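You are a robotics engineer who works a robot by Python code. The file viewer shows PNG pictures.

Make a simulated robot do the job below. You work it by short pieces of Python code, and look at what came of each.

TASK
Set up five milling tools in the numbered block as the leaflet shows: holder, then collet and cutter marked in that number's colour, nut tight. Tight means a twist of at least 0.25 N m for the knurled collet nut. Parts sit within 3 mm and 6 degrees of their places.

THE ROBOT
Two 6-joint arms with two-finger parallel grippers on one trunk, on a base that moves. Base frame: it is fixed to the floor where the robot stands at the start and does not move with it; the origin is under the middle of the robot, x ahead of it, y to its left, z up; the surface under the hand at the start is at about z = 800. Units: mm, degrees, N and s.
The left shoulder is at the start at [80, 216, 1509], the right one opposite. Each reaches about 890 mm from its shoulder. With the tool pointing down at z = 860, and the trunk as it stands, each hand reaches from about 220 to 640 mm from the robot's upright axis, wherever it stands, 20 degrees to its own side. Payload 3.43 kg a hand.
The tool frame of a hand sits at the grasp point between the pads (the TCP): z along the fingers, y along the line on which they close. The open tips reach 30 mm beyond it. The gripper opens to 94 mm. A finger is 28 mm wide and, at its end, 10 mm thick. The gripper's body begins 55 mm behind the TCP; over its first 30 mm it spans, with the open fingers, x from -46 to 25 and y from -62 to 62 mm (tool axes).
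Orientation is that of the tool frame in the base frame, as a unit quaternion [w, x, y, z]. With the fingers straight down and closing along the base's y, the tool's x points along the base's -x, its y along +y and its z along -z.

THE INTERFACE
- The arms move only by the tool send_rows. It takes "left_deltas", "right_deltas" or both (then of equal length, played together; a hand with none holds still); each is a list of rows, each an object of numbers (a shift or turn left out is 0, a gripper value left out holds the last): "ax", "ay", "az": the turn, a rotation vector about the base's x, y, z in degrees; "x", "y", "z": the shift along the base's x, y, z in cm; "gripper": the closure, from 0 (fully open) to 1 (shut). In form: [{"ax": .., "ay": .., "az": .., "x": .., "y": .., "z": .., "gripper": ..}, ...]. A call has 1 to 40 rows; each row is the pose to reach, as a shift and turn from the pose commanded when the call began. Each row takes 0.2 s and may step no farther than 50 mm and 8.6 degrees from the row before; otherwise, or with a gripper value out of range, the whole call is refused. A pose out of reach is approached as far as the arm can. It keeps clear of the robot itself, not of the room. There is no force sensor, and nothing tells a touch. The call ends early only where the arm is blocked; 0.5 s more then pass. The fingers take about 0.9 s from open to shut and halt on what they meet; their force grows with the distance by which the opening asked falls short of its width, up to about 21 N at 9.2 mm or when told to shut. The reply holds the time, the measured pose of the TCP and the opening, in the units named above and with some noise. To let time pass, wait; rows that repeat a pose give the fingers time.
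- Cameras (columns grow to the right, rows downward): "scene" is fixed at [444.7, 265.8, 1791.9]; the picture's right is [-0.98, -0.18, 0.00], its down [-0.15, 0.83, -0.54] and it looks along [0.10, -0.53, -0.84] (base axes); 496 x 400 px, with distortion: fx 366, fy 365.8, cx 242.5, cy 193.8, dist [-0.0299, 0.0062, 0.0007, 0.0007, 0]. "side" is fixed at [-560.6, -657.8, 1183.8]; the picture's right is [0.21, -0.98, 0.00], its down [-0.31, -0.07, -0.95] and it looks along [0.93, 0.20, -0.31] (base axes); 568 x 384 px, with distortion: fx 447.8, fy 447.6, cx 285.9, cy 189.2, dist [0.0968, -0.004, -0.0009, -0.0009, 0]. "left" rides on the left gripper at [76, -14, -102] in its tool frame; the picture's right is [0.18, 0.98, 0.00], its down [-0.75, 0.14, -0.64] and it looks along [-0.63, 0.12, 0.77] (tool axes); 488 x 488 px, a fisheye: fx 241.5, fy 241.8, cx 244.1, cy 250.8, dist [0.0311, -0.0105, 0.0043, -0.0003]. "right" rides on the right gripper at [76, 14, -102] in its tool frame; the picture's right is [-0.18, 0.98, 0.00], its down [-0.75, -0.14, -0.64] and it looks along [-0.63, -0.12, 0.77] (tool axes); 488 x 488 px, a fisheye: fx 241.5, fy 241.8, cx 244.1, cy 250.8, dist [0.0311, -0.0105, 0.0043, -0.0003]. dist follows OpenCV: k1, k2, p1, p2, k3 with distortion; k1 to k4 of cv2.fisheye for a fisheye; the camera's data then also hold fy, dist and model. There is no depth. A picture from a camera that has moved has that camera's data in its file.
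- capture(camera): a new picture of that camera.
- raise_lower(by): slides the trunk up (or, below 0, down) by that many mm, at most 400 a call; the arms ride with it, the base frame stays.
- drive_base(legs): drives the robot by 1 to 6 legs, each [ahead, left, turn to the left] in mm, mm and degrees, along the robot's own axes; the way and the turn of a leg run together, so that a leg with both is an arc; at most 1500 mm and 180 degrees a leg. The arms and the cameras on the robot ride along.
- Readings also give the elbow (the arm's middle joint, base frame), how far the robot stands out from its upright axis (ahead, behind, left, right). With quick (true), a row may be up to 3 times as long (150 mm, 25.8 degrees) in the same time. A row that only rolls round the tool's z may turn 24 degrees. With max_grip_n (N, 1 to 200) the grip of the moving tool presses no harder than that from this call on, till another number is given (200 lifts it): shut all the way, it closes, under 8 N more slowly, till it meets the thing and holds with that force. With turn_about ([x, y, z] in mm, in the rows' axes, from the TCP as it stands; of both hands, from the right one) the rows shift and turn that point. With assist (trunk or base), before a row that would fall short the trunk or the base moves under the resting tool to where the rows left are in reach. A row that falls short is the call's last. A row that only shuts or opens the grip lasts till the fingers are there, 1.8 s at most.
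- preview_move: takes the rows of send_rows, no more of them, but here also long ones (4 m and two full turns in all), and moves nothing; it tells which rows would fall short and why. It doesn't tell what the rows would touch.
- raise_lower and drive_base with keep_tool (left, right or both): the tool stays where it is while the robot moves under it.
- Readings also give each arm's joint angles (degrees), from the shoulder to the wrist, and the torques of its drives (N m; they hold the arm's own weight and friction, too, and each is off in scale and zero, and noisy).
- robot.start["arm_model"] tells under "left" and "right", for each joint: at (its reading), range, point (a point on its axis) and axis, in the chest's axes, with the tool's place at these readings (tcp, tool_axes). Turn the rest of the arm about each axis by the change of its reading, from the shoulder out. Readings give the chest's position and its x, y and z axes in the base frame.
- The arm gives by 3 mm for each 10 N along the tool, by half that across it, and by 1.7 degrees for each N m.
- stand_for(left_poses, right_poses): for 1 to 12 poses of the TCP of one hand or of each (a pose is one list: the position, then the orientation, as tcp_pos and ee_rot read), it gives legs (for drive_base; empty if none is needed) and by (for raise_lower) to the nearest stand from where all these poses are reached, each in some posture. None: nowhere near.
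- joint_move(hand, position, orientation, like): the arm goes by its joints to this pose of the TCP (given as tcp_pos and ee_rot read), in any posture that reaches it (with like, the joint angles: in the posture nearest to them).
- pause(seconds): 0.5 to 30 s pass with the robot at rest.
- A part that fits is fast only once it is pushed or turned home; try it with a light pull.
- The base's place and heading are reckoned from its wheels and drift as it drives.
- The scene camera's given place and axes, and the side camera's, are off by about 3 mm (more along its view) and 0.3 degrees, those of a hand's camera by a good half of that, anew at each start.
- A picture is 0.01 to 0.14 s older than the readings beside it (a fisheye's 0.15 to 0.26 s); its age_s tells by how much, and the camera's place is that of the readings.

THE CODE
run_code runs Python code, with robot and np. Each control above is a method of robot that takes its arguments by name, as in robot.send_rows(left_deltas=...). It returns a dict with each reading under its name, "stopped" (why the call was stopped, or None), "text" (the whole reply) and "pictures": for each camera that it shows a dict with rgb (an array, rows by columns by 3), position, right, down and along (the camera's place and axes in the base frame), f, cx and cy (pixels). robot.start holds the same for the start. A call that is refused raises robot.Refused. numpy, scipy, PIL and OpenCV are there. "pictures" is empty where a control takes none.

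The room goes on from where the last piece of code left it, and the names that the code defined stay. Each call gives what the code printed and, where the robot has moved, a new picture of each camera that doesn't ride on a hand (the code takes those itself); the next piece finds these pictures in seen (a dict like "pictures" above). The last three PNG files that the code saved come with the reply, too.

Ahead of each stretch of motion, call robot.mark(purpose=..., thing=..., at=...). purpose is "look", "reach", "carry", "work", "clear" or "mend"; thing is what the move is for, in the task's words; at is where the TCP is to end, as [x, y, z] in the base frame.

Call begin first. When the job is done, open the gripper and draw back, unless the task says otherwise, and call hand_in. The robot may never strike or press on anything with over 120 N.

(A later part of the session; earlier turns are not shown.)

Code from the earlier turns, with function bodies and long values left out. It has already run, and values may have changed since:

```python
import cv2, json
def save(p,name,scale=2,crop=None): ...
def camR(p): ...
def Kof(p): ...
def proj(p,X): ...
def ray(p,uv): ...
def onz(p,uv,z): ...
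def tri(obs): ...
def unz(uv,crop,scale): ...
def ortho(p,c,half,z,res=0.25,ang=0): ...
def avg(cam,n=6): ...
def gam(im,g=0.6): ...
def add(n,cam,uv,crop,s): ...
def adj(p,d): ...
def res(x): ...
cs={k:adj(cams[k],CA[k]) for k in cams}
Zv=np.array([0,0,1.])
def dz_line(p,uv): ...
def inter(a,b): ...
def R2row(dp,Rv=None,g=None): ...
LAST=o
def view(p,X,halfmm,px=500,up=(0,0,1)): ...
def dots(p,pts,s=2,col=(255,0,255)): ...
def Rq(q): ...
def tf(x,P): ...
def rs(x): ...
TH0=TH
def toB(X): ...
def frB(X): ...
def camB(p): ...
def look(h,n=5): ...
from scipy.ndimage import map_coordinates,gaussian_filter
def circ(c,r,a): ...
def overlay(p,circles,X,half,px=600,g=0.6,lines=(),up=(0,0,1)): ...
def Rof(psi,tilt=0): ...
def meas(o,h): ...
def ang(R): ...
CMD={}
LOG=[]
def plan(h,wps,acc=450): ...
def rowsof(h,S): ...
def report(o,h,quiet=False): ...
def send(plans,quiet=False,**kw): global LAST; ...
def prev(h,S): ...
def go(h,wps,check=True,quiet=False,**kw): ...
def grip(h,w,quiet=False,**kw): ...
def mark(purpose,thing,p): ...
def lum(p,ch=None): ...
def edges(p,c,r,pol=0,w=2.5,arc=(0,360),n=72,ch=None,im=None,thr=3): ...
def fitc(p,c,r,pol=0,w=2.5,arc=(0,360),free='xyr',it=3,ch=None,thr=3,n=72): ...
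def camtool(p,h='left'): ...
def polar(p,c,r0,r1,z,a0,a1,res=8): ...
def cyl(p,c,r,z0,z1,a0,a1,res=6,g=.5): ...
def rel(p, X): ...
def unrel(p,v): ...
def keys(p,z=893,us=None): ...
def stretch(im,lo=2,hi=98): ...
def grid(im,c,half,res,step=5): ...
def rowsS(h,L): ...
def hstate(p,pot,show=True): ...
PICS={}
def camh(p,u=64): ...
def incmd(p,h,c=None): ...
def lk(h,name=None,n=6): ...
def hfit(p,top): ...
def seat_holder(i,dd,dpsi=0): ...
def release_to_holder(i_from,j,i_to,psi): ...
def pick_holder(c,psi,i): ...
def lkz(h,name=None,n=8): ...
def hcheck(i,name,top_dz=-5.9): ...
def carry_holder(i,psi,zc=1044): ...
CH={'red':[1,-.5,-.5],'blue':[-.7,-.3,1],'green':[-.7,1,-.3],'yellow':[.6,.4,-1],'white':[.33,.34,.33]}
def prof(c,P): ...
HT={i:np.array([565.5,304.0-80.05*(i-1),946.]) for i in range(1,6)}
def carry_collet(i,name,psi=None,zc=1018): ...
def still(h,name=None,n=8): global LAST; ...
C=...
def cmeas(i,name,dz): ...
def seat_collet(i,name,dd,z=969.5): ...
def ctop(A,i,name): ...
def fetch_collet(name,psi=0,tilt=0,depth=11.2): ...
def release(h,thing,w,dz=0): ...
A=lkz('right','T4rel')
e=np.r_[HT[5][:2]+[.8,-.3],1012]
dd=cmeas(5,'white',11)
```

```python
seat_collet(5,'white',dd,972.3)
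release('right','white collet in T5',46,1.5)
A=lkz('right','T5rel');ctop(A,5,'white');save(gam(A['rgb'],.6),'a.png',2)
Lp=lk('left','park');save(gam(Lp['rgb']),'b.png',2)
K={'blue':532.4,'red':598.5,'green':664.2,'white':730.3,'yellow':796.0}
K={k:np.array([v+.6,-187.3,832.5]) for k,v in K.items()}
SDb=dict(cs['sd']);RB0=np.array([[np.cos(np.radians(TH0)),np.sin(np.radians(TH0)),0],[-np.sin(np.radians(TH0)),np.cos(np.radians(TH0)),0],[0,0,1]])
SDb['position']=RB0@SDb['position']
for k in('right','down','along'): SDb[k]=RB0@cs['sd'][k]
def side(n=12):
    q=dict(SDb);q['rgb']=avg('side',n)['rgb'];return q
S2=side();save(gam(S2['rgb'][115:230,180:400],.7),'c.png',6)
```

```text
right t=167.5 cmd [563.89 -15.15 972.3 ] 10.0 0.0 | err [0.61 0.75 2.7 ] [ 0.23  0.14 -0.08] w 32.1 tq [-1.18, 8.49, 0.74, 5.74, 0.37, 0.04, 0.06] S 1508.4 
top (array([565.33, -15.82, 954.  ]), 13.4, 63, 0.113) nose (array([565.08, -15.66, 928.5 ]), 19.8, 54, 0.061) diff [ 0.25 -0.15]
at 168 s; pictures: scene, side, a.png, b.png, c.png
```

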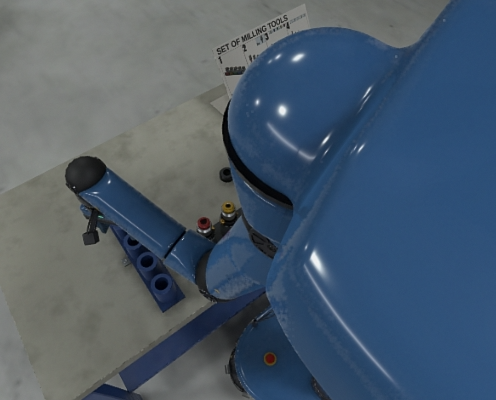

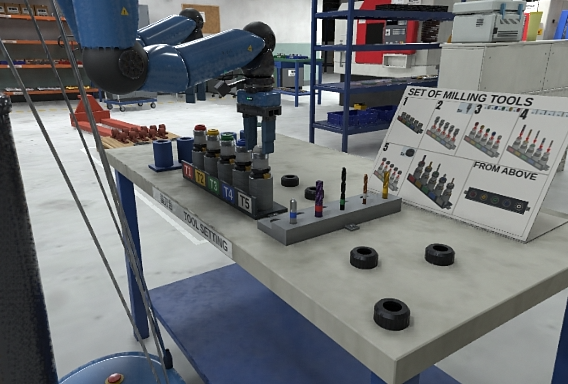

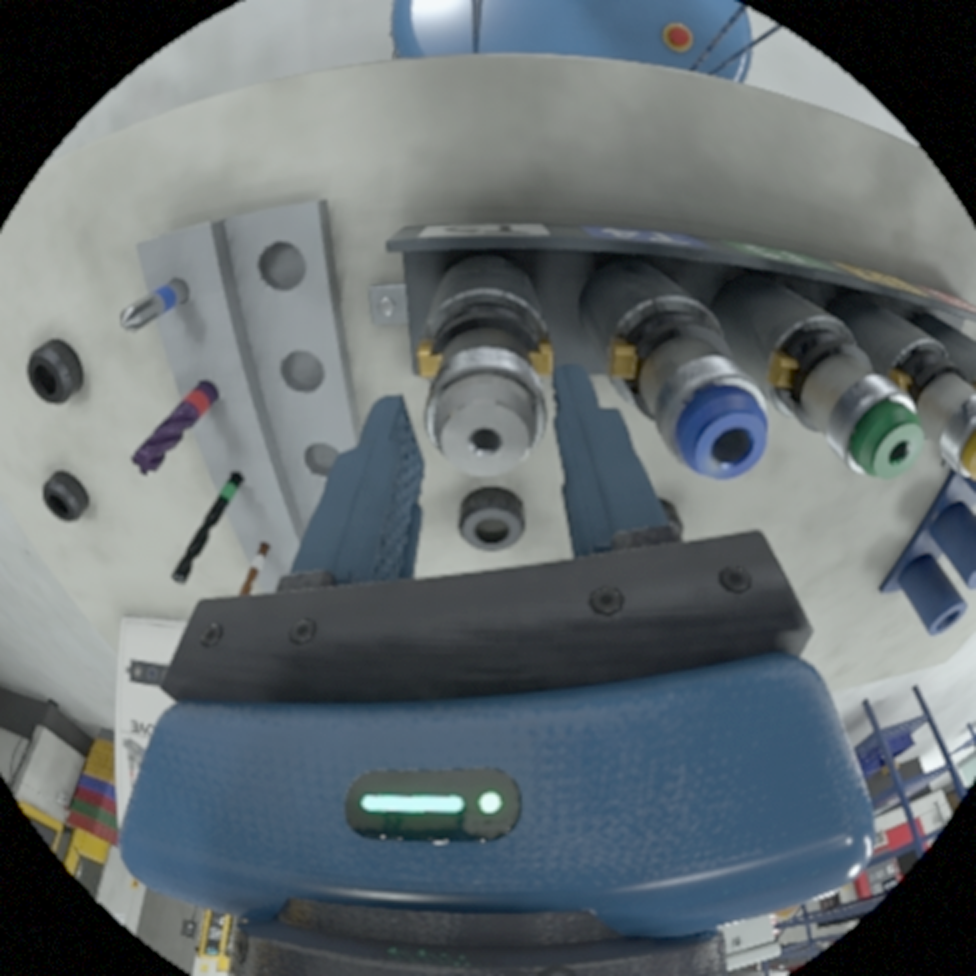

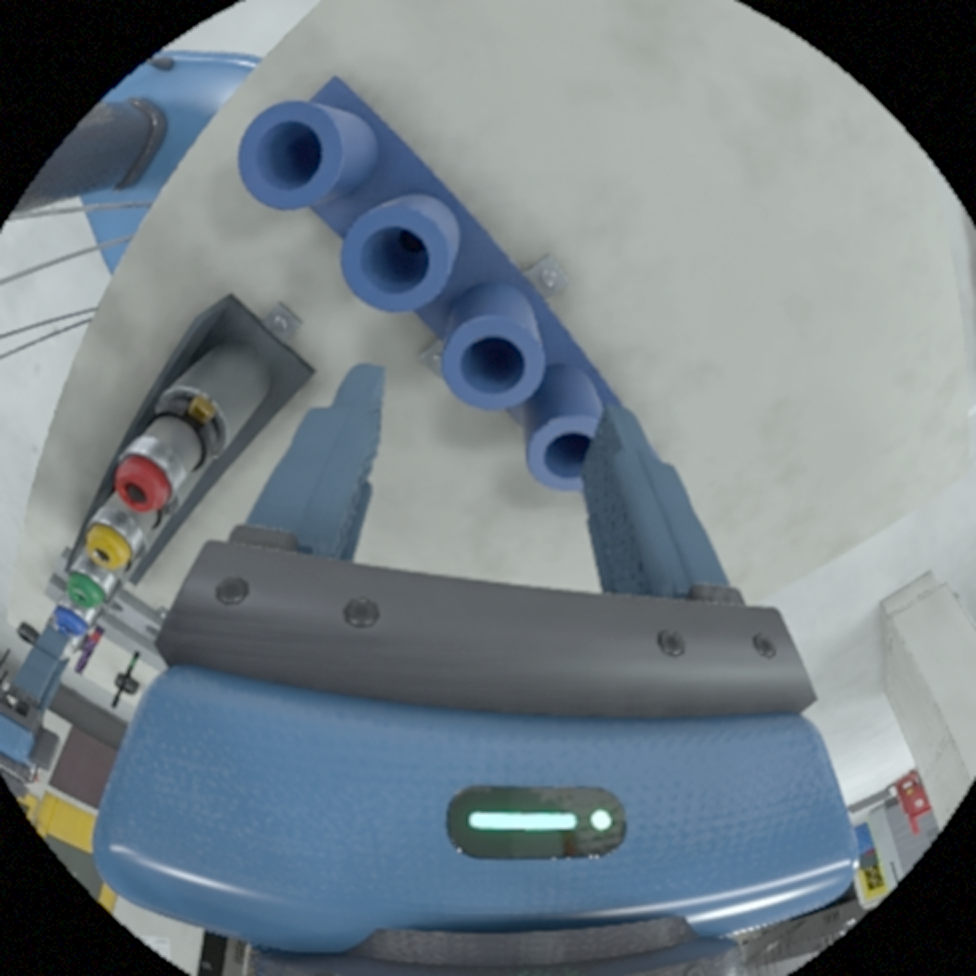

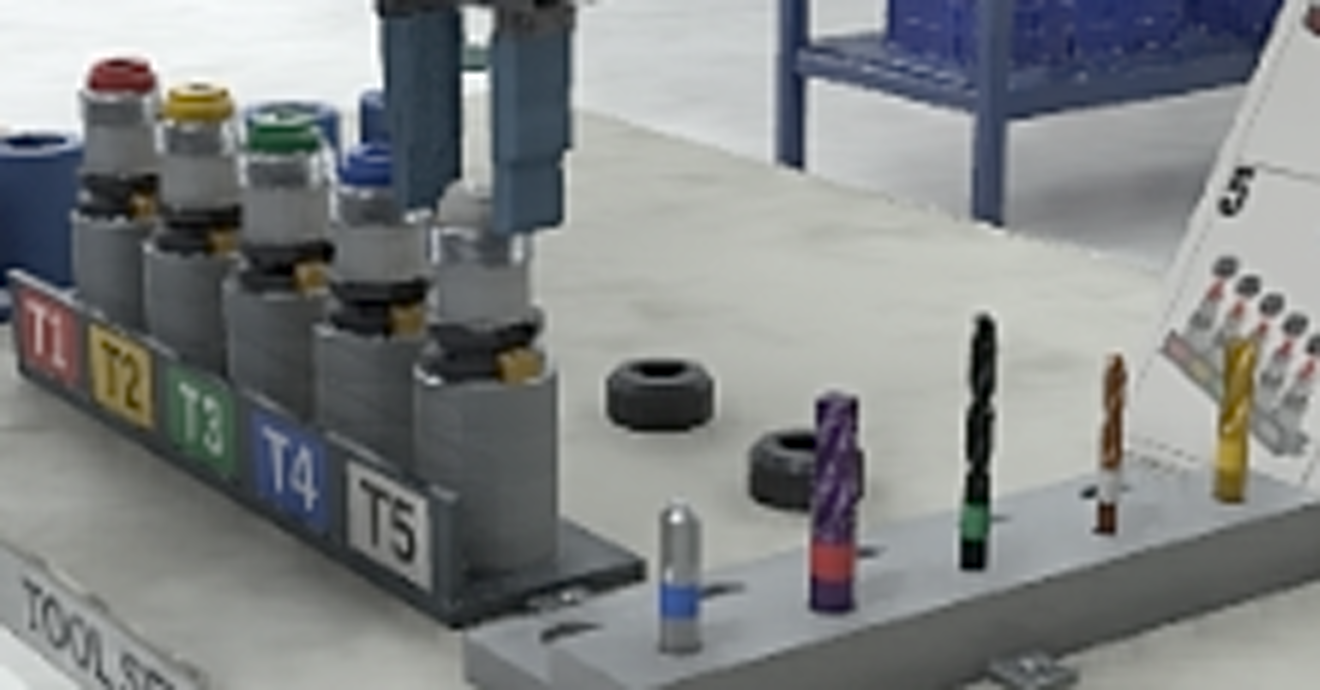

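```python
def fetch_cutter(name,zup,tilt=8,psi=0,w=40,zg=886):
    c=K[name];g=np.array([c[0],c[1],zg]);mark('reach',f'{name} cutter',g)
    c0=CMD['right']['p']
    go('right',[dict(z=zup,r=12),dict(p=[g[0],g[1]+10,max(zup-10,990)],psi=psi,tilt=tilt,w=w,r=30),dict(p=[g[0],g[1],965],r=8),dict(z=g[2]+10,v=150,r=2),dict(p=g,v=50)])
    grip('right',0)
    return lkz('right',name+'K_grip')
B=fetch_cutter('red',1004)
save(gam(B['rgb']),'a.png',2)
c=K['red'];save(overlay(B,[(c,8),(c+[0,0,11],8),(c+[0,0,23],8)],c+[0,0,15],30,800),'b.png',1)
S2=side();save(gam(S2['rgb'][130:230,280:360],.7),'c.png',9)
```

```text
right t=171.6 cmd [ 599.1 -187.3  886. ] 0.0 8.0 | err [-0.99 -1.37 -0.8 ] [ 0.16 -0.18 -0.1 ] w 39.8 tq [0.27, 10.92, 0.83, 7.25, 0.1, 0.04, 0.04] S 1508.3 
right t=172.6 cmd [ 599.1 -187.3  886. ] 0.0 8.0 | err [-1.53 -0.51  0.7 ] [ 0.16 -0.18 -0.1 ] w 15.8 tq [0.04, 11.11, 0.62, 6.87, 0.03, 0.07, 0.02] S 1508.3
at 173 s; pictures: scene, side, a.png, b.png, c.png
```

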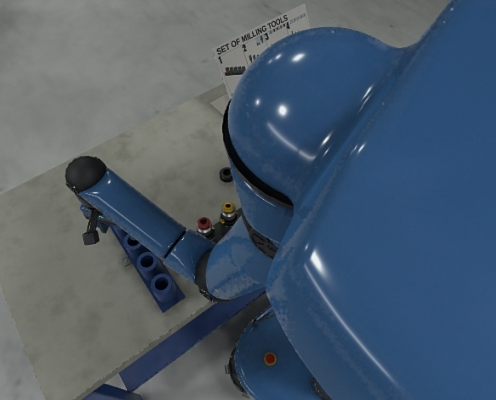

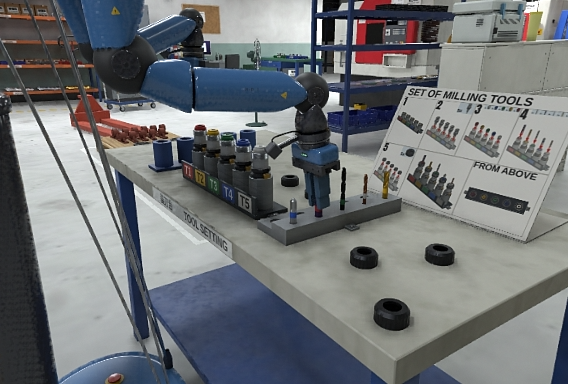

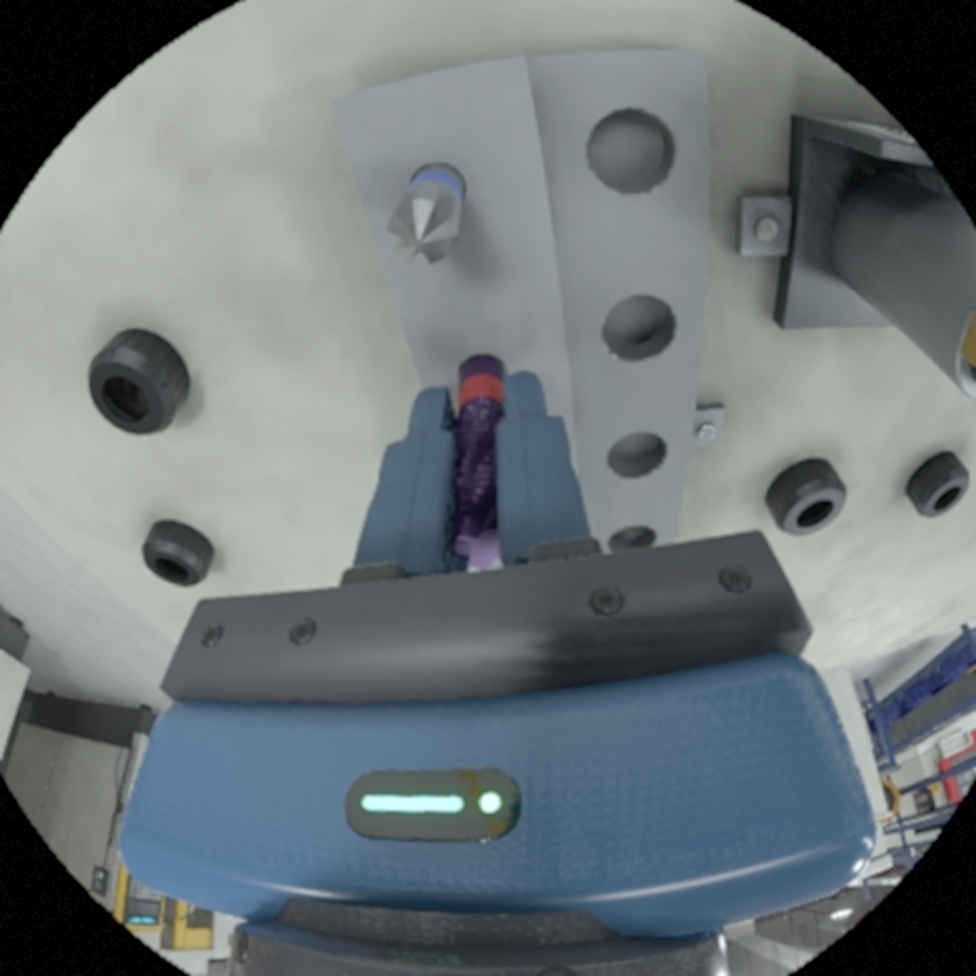

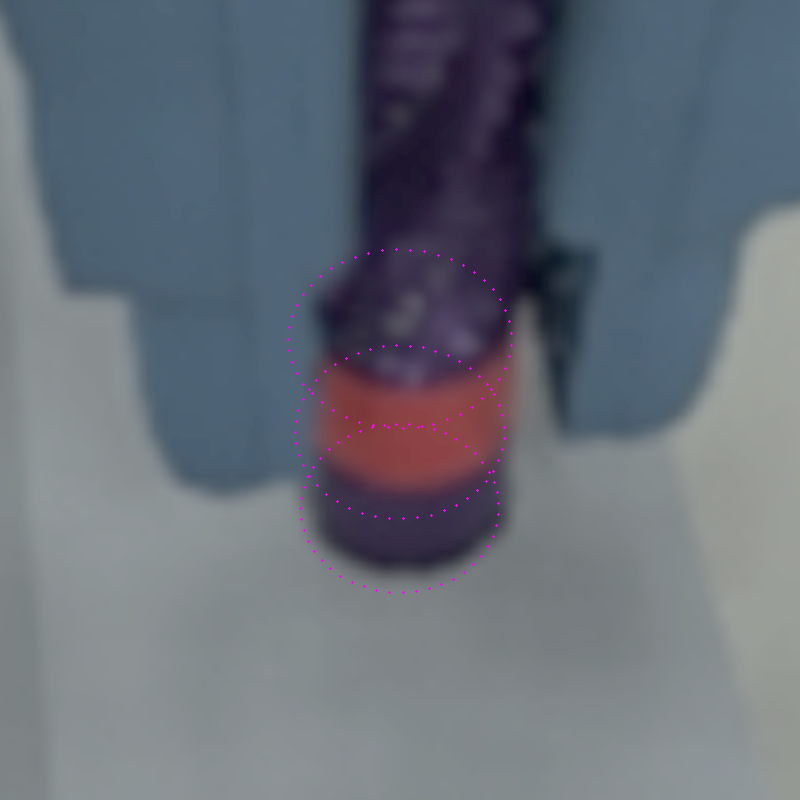

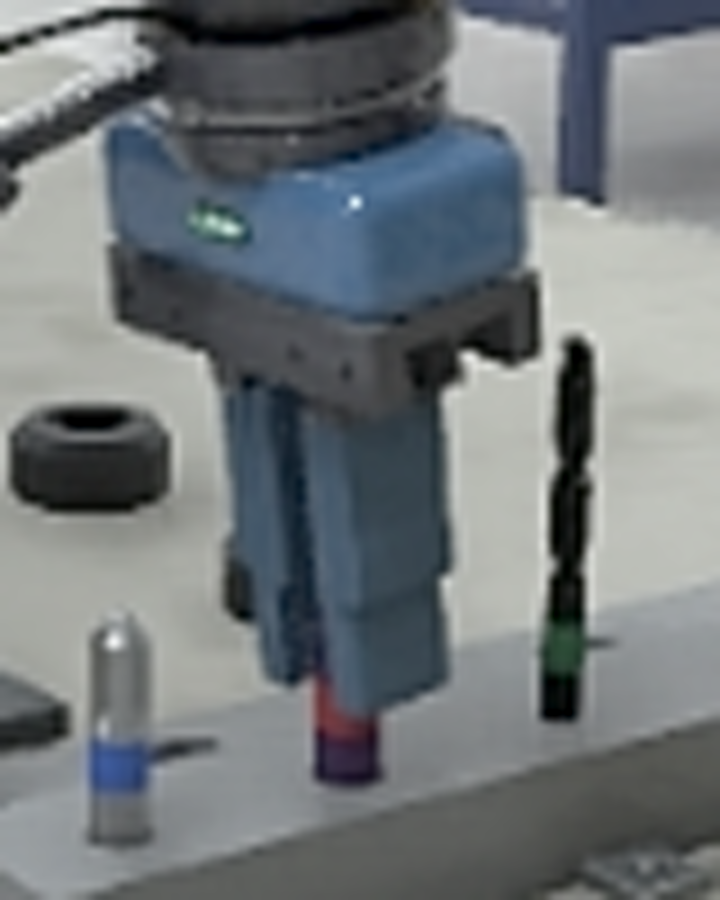

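```python
for z in (832,834,836):
    print(z,fitc(B,[533.5,-187.5,z],6.5,1,2.5,arc=(100,260),thr=1.5,free='xyr'),fitc(B,[600.5,-187.8,z],8.2,1,2.5,arc=(110,250),thr=1.5,free='xy'))
for z in (818,821,824):
    print(z,[fitc(B,[533.5+65.9*k,-127.5,z],14.5,1,3,thr=1.5)[:2] for k in range(3)])
c=K['red']
for dz in (11,23): print(dz,fitc(B,c+[1.5,-.5,dz],8,0,2.5,arc=(115,245),ch=CH['red'],thr=1.5,free='xy'))
v=view(B,[533,-187,835],14,600);save(gam(v['rgb']),'a.png',1)
CT={i:np.array([565.0,304.1-80.05*(i-1),954.8]) for i in range(1,6)}
g=CMD['right']['p'].copy();e=np.r_[CT[1][:2]-[1.5,-.5],1056];mark('carry','red cutter to T1',e)
go('right',[dict(z=960,r=12,v=150),dict(p=[612,-100,1045],r=60),dict(p=[600,200,1058],r=60),dict(p=e)])
A=still('right','redK_hover');print(A['cmd']['p'])
Lp=lk('left','redK_L');S2=side()
save(np.hstack([gam(view(A,CT[1]+[0,0,20],35,600)['rgb']),gam(view(Lp,CT[1]+[0,0,30],45,600)['rgb'])]),'b.png',1)
save(gam(view(S2,CT[1]+[0,0,30],60,800)['rgb']),'c.png',1)
```

```text
832 (array([ 535.25, -188.46,  832.  ]), np.float64(8.41), 66, 0.015) (array([ 600.93, -188.09,  832.  ]), 8.2, 72, 0.094)
834 (array([ 534.88, -188.24,  834.  ]), np.float64(8.28), 66, 0.021) (array([ 599.8 , -187.89,  834.  ]), 8.2, 72, 0.097)
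836 (array([ 534.54, -188.02,  836.  ]), np.float64(8.17), 66, 0.028) (array([ 598.67, -187.71,  836.  ]), 8.2, 72, 0.097)
818 [(array([ 534.24, -128.17,  818.  ]), np.float64(14.27)), (array([ 600.04, -127.84,  818.  ]), np.float64(14.32)), (array([ 665.94, -127.75,  818.  ]), np.float64(14.34))]
821 [(array([ 533.78, -129.  ,  821.  ]), np.float64(14.01)), (array([ 598.34, -128.7 ,  821.  ]), np.float64(14.06)), (array([ 663. , -128.6,  821. ]), np.float64(14.07))]
824 [(array([ 533.3 , -129.84,  824.  ]), np.float64(13.72)), (array([ 596.62, -129.55,  824.  ]), np.float64(13.77)), (array([ 660.05, -129.44,  824.  ]), np.float64(13.8))]
11 (array([ 601.78, -188.41,  843.5 ]), 8, 72, 0.083)
23 (array([ 602.26, -188.5 ,  855.5 ]), 8, 59, 0.079)
right t=177.1 cmd [ 563.5  304.6 1056. ] 0.0 8.0 | err [-0.38 -0.09  1.7 ] [ 0.15 -0.14 -0.21] w 15.9 tq [-0.61, 22.82, 0.79, 7.18, 0.0, 0.11, 0.08] S 1508.3 
[ 563.5   304.6  1057.44]
at 178 s; pictures: scene, side, a.png, b.png, c.png
```

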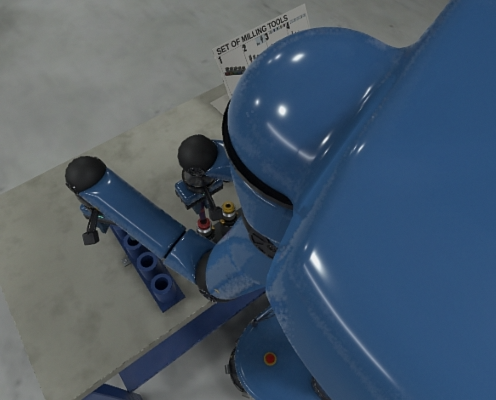

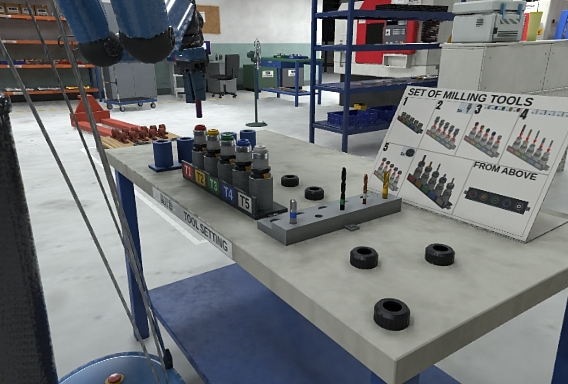

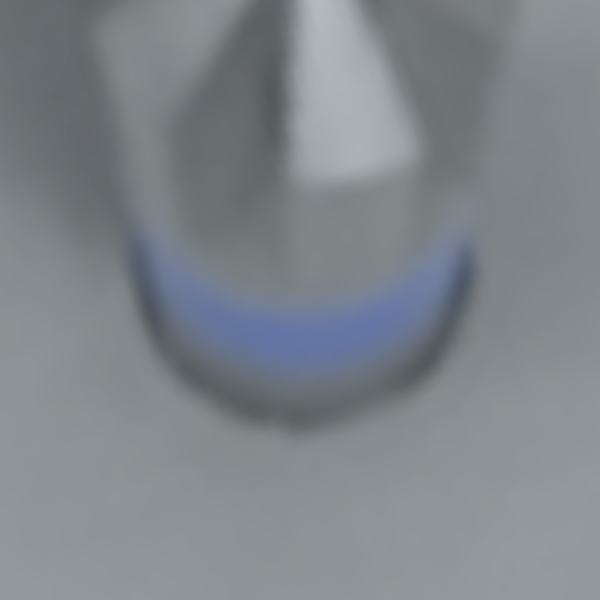

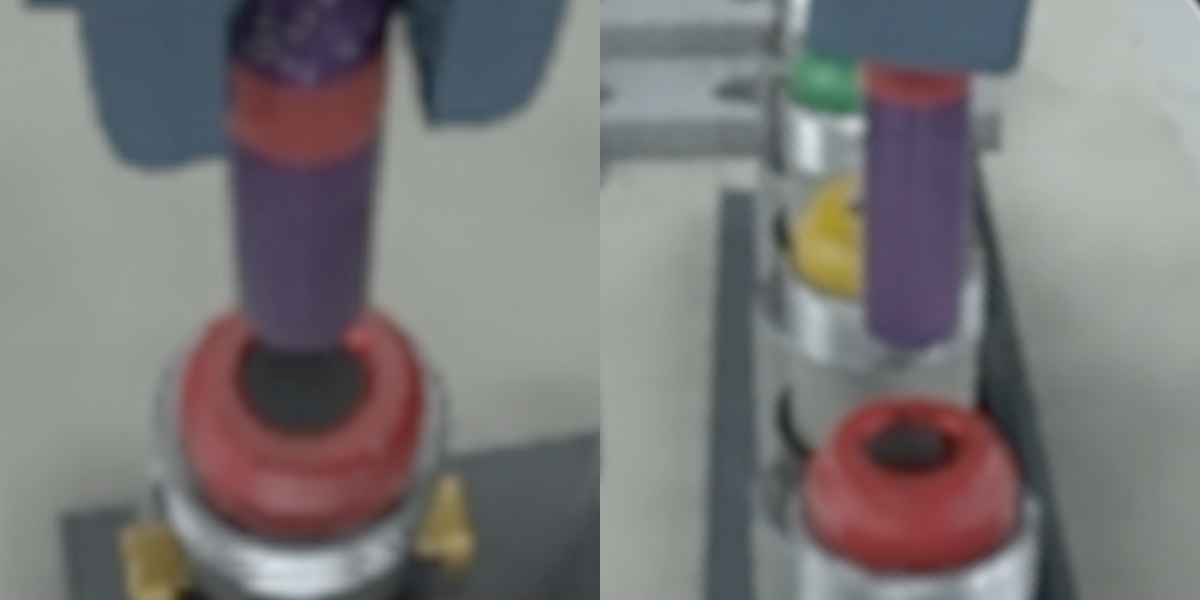

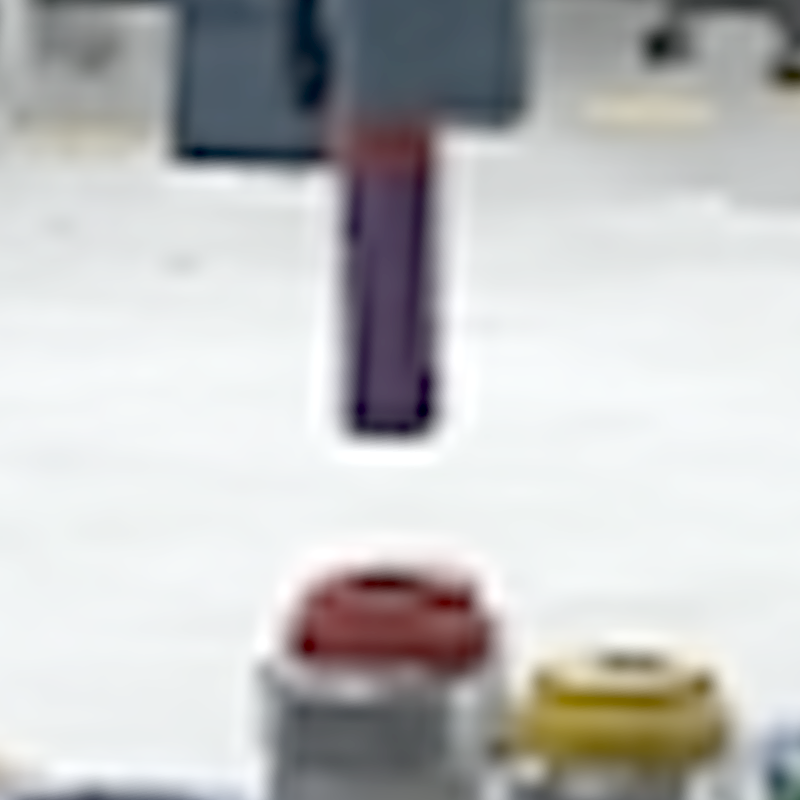

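```python
def latdir(p,c):
    a=np.array(c[:2])-p['position'][:2];a/=np.linalg.norm(a);return np.array([-a[1],a[0],0.])
def shaft(p,c,r,zs,w=2.5):
    """lateral offset of an upright shaft's silhouette at heights zs"""
    n=latdir(p,c);s=np.arange(-r-w,r+w+1e-6,.05);im=p['rgb'].astype(float);out=[]
    for z in zs:
        V=[]
        for dz in (-1.5,-.75,0,.75,1.5):
            uv=proj(p,np.r_[c[:2],z+dz]+s[:,None]*n)
            V.append(np.stack([map_coordinates(im[...,k],[uv[:,1],uv[:,0]],order=3,prefilter=False) for k in range(3)],1))
        V=np.mean(V,0);V=np.log(V+25);g=np.linalg.norm(np.gradient(V,axis=0),axis=1)
        a=s[np.argmax(g*(s<-max(r-w,.3)))];b=s[np.argmax(g*(s>max(r-w,.3)))];out.append(((a+b)/2,(b-a)))
    return np.array(out),n
def colcen(p,i,name,rh,arc=110):
    a=np.degrees(np.arctan2(*(p['position']-CT[i])[[1,0]]))
    ch=[1,0,0] if name in('red','yellow') else ([0,0,1] if name=='blue' else ([0,1,0] if name=='green' else None))
    h=fitc(p,CT[i],rh,1,2.2,arc=(a-arc,a+arc),ch=ch,thr=1.5,free='xyr')
    s=fitc(p,h[0]-[0,0,6.6],16.4,0,2,arc=(a+60,a+120),ch=CH[name],thr=1.5,free='r',it=1,n=20)[1]-fitc(p,h[0]-[0,0,6.6],16.4,0,2,arc=(a-120,a-60),ch=CH[name],thr=1.5,free='r',it=1,n=20)[1]
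    return h,s/2
def cutoff(i,name,r,zb,cams_):
    rows=[];rhs=[]
    for lab,p in cams_:
        try:
            h,s=colcen(p,i,name,r+.7);sh,n=shaft(p,h[0],r,zb+np.array([4,8,12,18,24,30]))
            print(lab,'hole',h,'shoulder lat',round(-s,2),'n',n[:2],'\n   shaft',sh[:,0],'w',sh[:,1])
        except Exception as e: print(lab,'fail',e)
cutoff(1,'red',8,978.5,[('R',A),('L',Lp)])
```

```text
R hole (array([564.81, 303.63, 954.8 ]), np.float64(8.77), 72, 0.014) shoulder lat 0.13 n [0.17 0.99] 
   shaft [ 0.13  0.23  0.2   0.15  0.1  -0.22] w [14.75 14.85 14.7  14.6  15.   14.65]
L hole (array([562.77, 300.49, 954.8 ]), np.float64(7.69), 52, 0.118) shoulder lat 0.02 n [ 1.   -0.07] 
   shaft [-1.62 -1.65 -1.62 -1.62 -1.57 -1.2 ] w [17.75 17.7  17.75 17.75 17.35 16.5 ]
at 178 s; pictures: none, as the robot has not moved
```

```python
def elev(p,c,half,z0,z1,res=.06,g=.7):
    n=-latdir(p,c);s=np.arange(-half,half,res);z=np.arange(z1,z0,-res*1.5);S_,Z_=np.meshgrid(s,z)
    X=np.array([c[0],c[1],0])+S_[...,None]*n+Z_[...,None]*Zv
    q=proj(p,X.reshape(-1,3)).reshape(S_.shape+(2,)).astype(np.float32)
    im=np.ascontiguousarray(gam(cv2.remap(p['rgb'],q[...,0],q[...,1],cv2.INTER_CUBIC),g))
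    for t in range(-int(half)//5*5,int(half)+1,5):
        x=int(round((t+half)/res))
        for y in range(0,im.shape[0],12): cv2.line(im,(x,y),(x,y+(4 if t==0 else 1)),(255,255,0),1)
    for t in range(int(np.ceil(z0/10))*10,int(z1),10):
        y=int((z1-t)/res/1.5);cv2.line(im,(0,y),(10,y),(255,255,0),1);cv2.putText(im,str(t),(12,y+4),0,.4,(255,255,0),1)
    return im
e=CMD['right']['p']+[.4,-.1,0];zc=1056-23.6;mark('carry','red cutter into its collet',[e[0],e[1],zc-6])
go('right',[dict(p=[e[0],e[1],zc+12],v=60,r=3),dict(z=zc+3,v=50,r=1),dict(z=zc-6,v=15)])
A=still('right','redK_in');print(A['cmd']['p'])
Lp=lk('left','redK_L2')
save(np.hstack([elev(A,CT[1],20,930,1000),elev(Lp,[562.9,303,0],20,930,1000)]),'b.png',1)
```

```text
right t=179.1 cmd [ 563.9  304.5 1026.4] 0.0 8.0 | err [-1.57 -0.46  0.7 ] [ 0.16 -0.18 -0.1 ] w 15.9 tq [0.33, 21.95, 0.76, 7.94, -0.25, 0.15, 0.04] S 1508.3 
[ 563.9   304.5  1027.17]
at 180 s; pictures: scene, side, b.png
```

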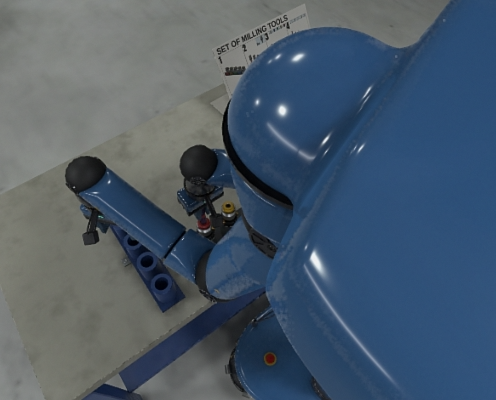

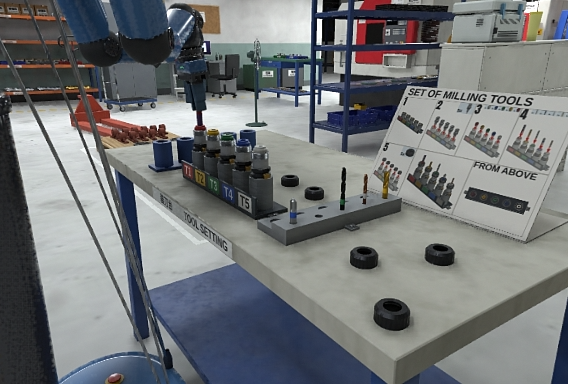

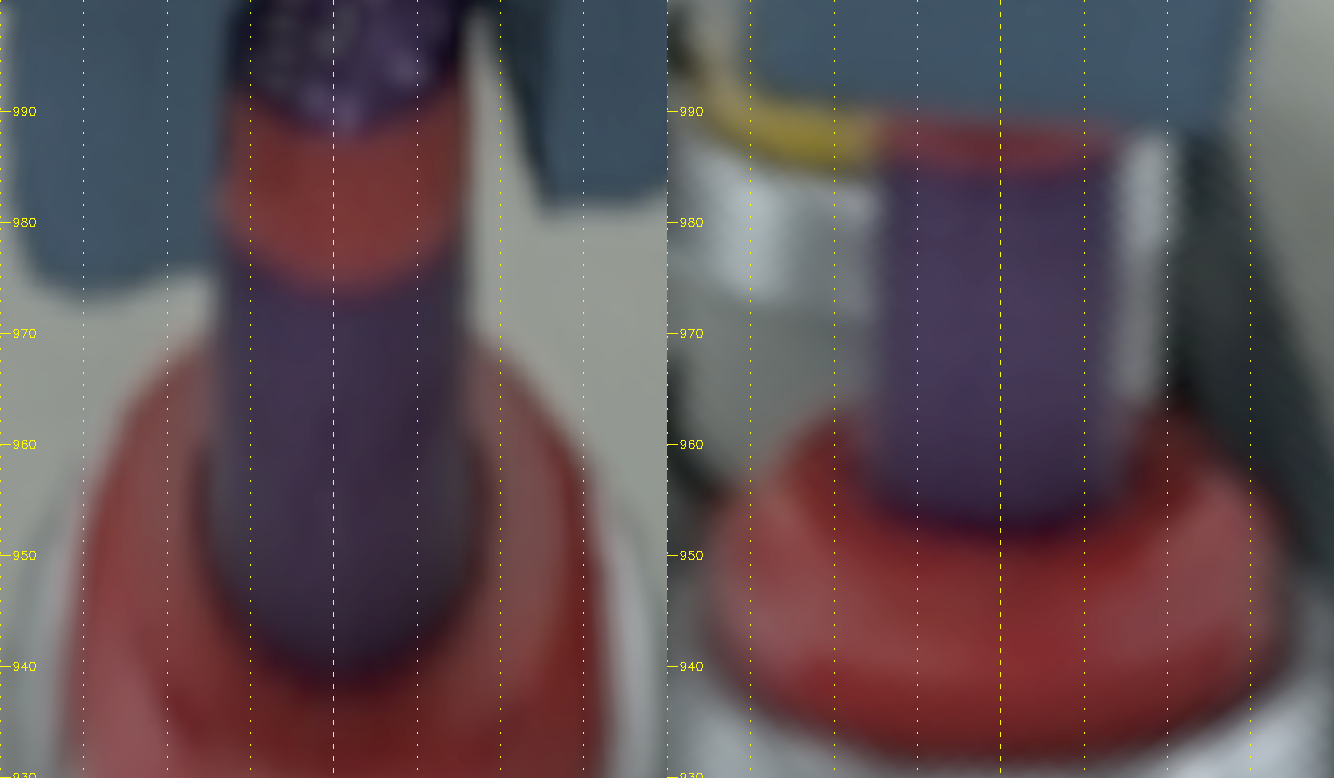

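```python
mark('carry','red cutter into its collet',[563.9,304.5,1000])
for z in (1004,997,990):
    go('right',[dict(z=z,v=35)])
    if LOG[-1][2][2]-z>3: break
A=still('right','redK_seat');print(A['cmd']['p'])
Lp=lk('left','redK_L3');S2=side()
save(np.hstack([elev(A,CT[1],20,920,990),elev(Lp,[562.9,303,0],20,920,990)]),'b.png',1)
```

```text
right t=180.7 cmd [ 563.9  304.5 1004. ] 0.0 8.0 | err [-1.7  -0.03  1.5 ] [ 0.16 -0.18 -0.1 ] w 15.9 tq [0.21, 22.52, 0.77, 8.02, -0.23, 0.13, 0.02] S 1508.3 
right t=181.6 cmd [563.9 304.5 997. ] 0.0 8.0 | err [-0.77  0.44  0.7 ] [ 0.16 -0.18 -0.1 ] w 15.9 tq [0.4, 22.47, 0.65, 7.28, -0.24, 0.26, 0.05] S 1508.3 
right t=182.3 cmd [563.9 304.5 990. ] 0.0 8.0 | err [-2.07 -0.52  5.7 ] [ 0.14 -0.2  -0.36] w 15.9 tq [-0.46, 16.24, 0.72, 4.65, 0.15, 0.29, 0.08] S 1508.6 
[563.9  304.5  995.57]
at 183 s; pictures: scene, side, b.png
```

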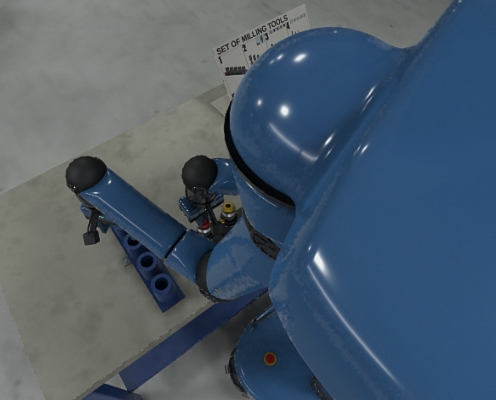

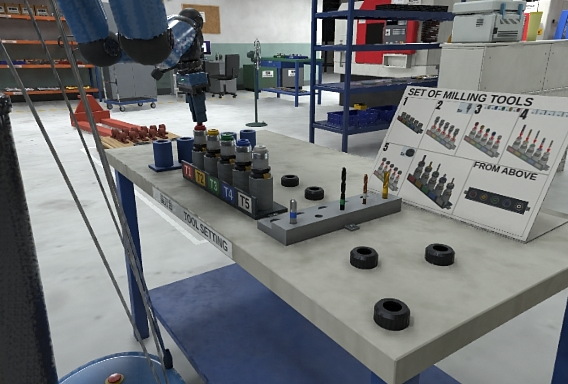

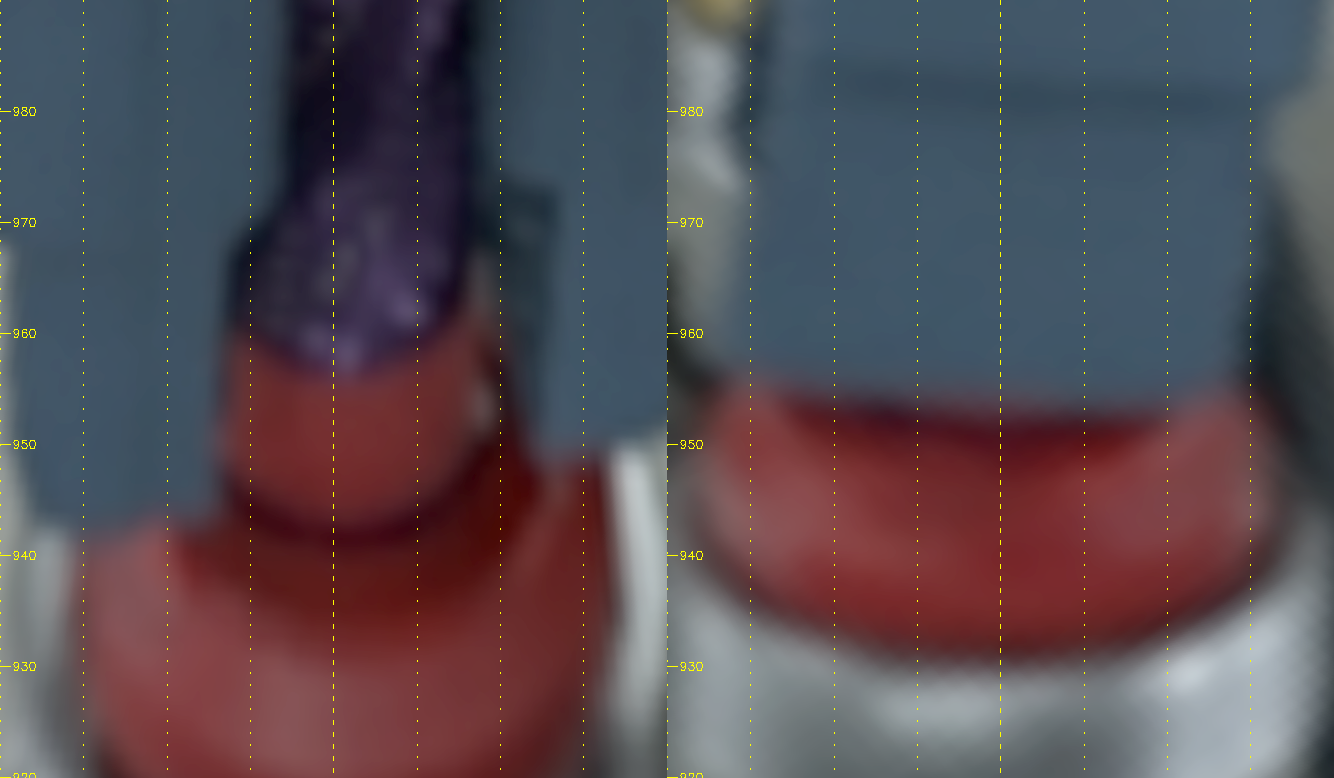

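```python
mark('work','light pull on red cutter',[563.9,304.5,999])
go('right',[dict(z=999,v=30)])
A=still('right','redK_pull');print(A['cmd']['p'],LAST['right_joint torques'])
save(np.hstack([gam(p['rgb'][140:260,190:300],.6) for p in (PICS['redK_seat'],A)]),'a.png',6)
```

```text
right t=183.7 cmd [563.9 304.5 999. ] 0.0 8.0 | err [-0.57  0.22 -0.1 ] [ 0.16 -0.18 -0.1 ] w 15.9 tq [0.09, 22.97, 0.7, 7.61, -0.48, 0.1, 0.09] S 1509.4 
[563.9  304.5  999.54] [0.57, 22.24, 0.8, 7.74, -0.42, 0.2, 0.02]
at 184 s; pictures: scene, side, a.png
```

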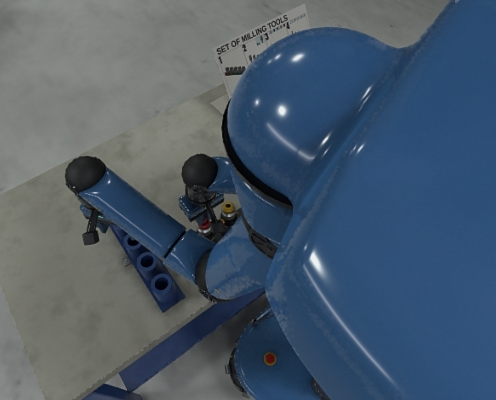

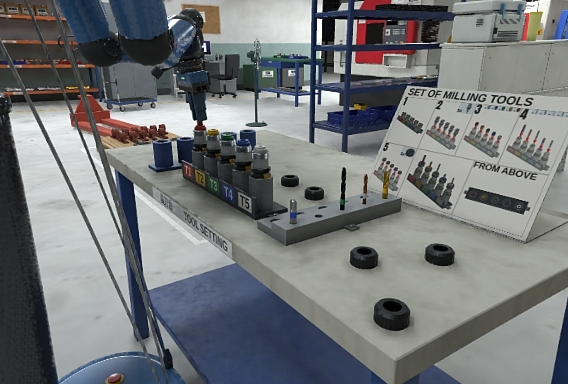

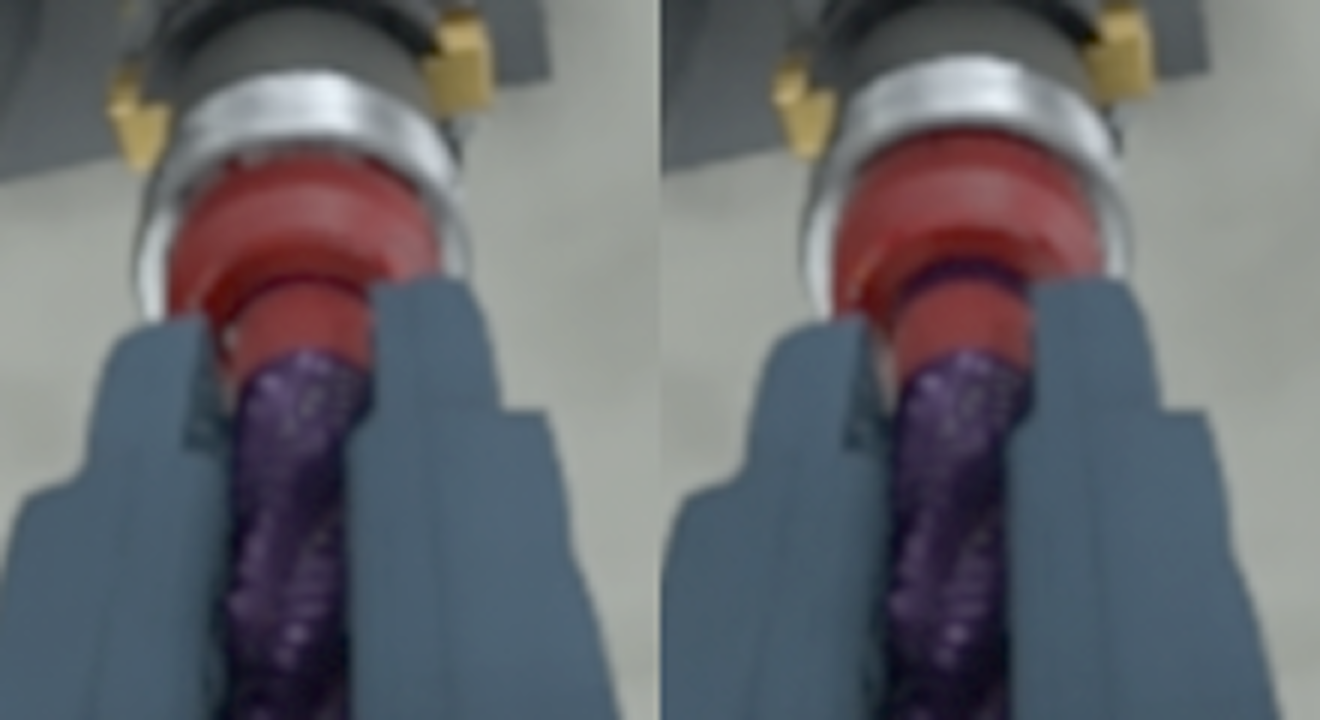

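```python
mark('carry','red cutter into its collet',[563.9,304.5,994])
go('right',[dict(z=994,v=35)],quiet=True)
release('right','red cutter in T1',40,1)
def fetch_cutter(name,pre,tilt=8,psi=0,w=36,zg=886):
    c=K[name];g=np.array([c[0],c[1],zg]);mark('reach',f'{name} cutter',g)
    go('right',pre+[dict(p=[g[0],g[1]+8,985],psi=psi,tilt=tilt,w=w,r=25),dict(p=[g[0],g[1],955],r=8),dict(z=g[2]+10,v=150,r=2),dict(p=g,v=50)])
    grip('right',0)
    return lkz('right',name+'K_grip')
for k in K: K[k]=K[k]+[.8,-.5,-.5]
B=fetch_cutter('yellow',[dict(dp=[45,0,22],r=25)])
print(fitc(B,K['yellow'],6.3,1,2.5,arc=(110,250),thr=1.5,free='xy',ch=[0,0,1]))
save(gam(B['rgb'][110:300,160:330],.7),'a.png',4)
def carry_cutter(i,name,via,zh=1046):
    e=np.r_[CT[i][:2]-[1.0,-.2],zh];mark('carry',f'{name} cutter to T{i}',e)
    go('right',[dict(z=950,r=12,v=150)]+via+[dict(p=e)])
def khover(i,name,tag='h',Lc=562.9):
    A=still('right',name+'K_'+tag);print(A['cmd']['p']);Lp=lk('left',name+'K_L'+tag,10);S2=side(16);PICS[name+'K_S'+tag]=S2
    save(np.hstack([elev(A,CT[i],20,925,1005),elev(Lp,[Lc,CT[i][1]-1,0],20,925,1005)]),'b.png',1)
    save(elev(S2,[564.3,CT[i][1]+1,0],25,930,1010),'c.png',1)
    return A,Lp,S2
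carry_cutter(2,'yellow',[dict(p=[750,-100,1035],r=60),dict(p=[600,170,1048],r=50)])
A,Lp,S2=khover(2,'yellow')
```

```text
right t=190.6 cmd [ 797.4 -187.8  886. ] 0.0 8.0 | err [-0.61 -1.72  0.4 ] [ 0.15 -0.03 -0.17] w 36.0 tq [-0.36, 24.41, 0.76, 6.64, 0.02, 0.0, 0.07] S 1509.9 
right t=191.6 cmd [ 797.4 -187.8  886. ] 0.0 8.0 | err [-0.29 -0.32  1.  ] [ 0.16 -0.08 -0.06] w 11.3 tq [2.6, 25.42, 0.78, 7.08, -0.51, 0.1, -0.05] S 1509.9 
(array([ 798.67, -188.1 ,  832.  ]), 6.3, 72, 0.084)
right t=196.0 cmd [ 564.    224.25 1046.  ] 0.0 8.0 | err [-0.92 -0.52  0.4 ] [ 0.14 -0.1  -0.31] w 11.3 tq [0.1, 18.17, 0.63, 6.92, -0.01, 0.1, 0.05] S 1509.9 
[ 564.    224.25 1046.64]
at 196 s; pictures: scene, side, a.png, b.png, c.png
```

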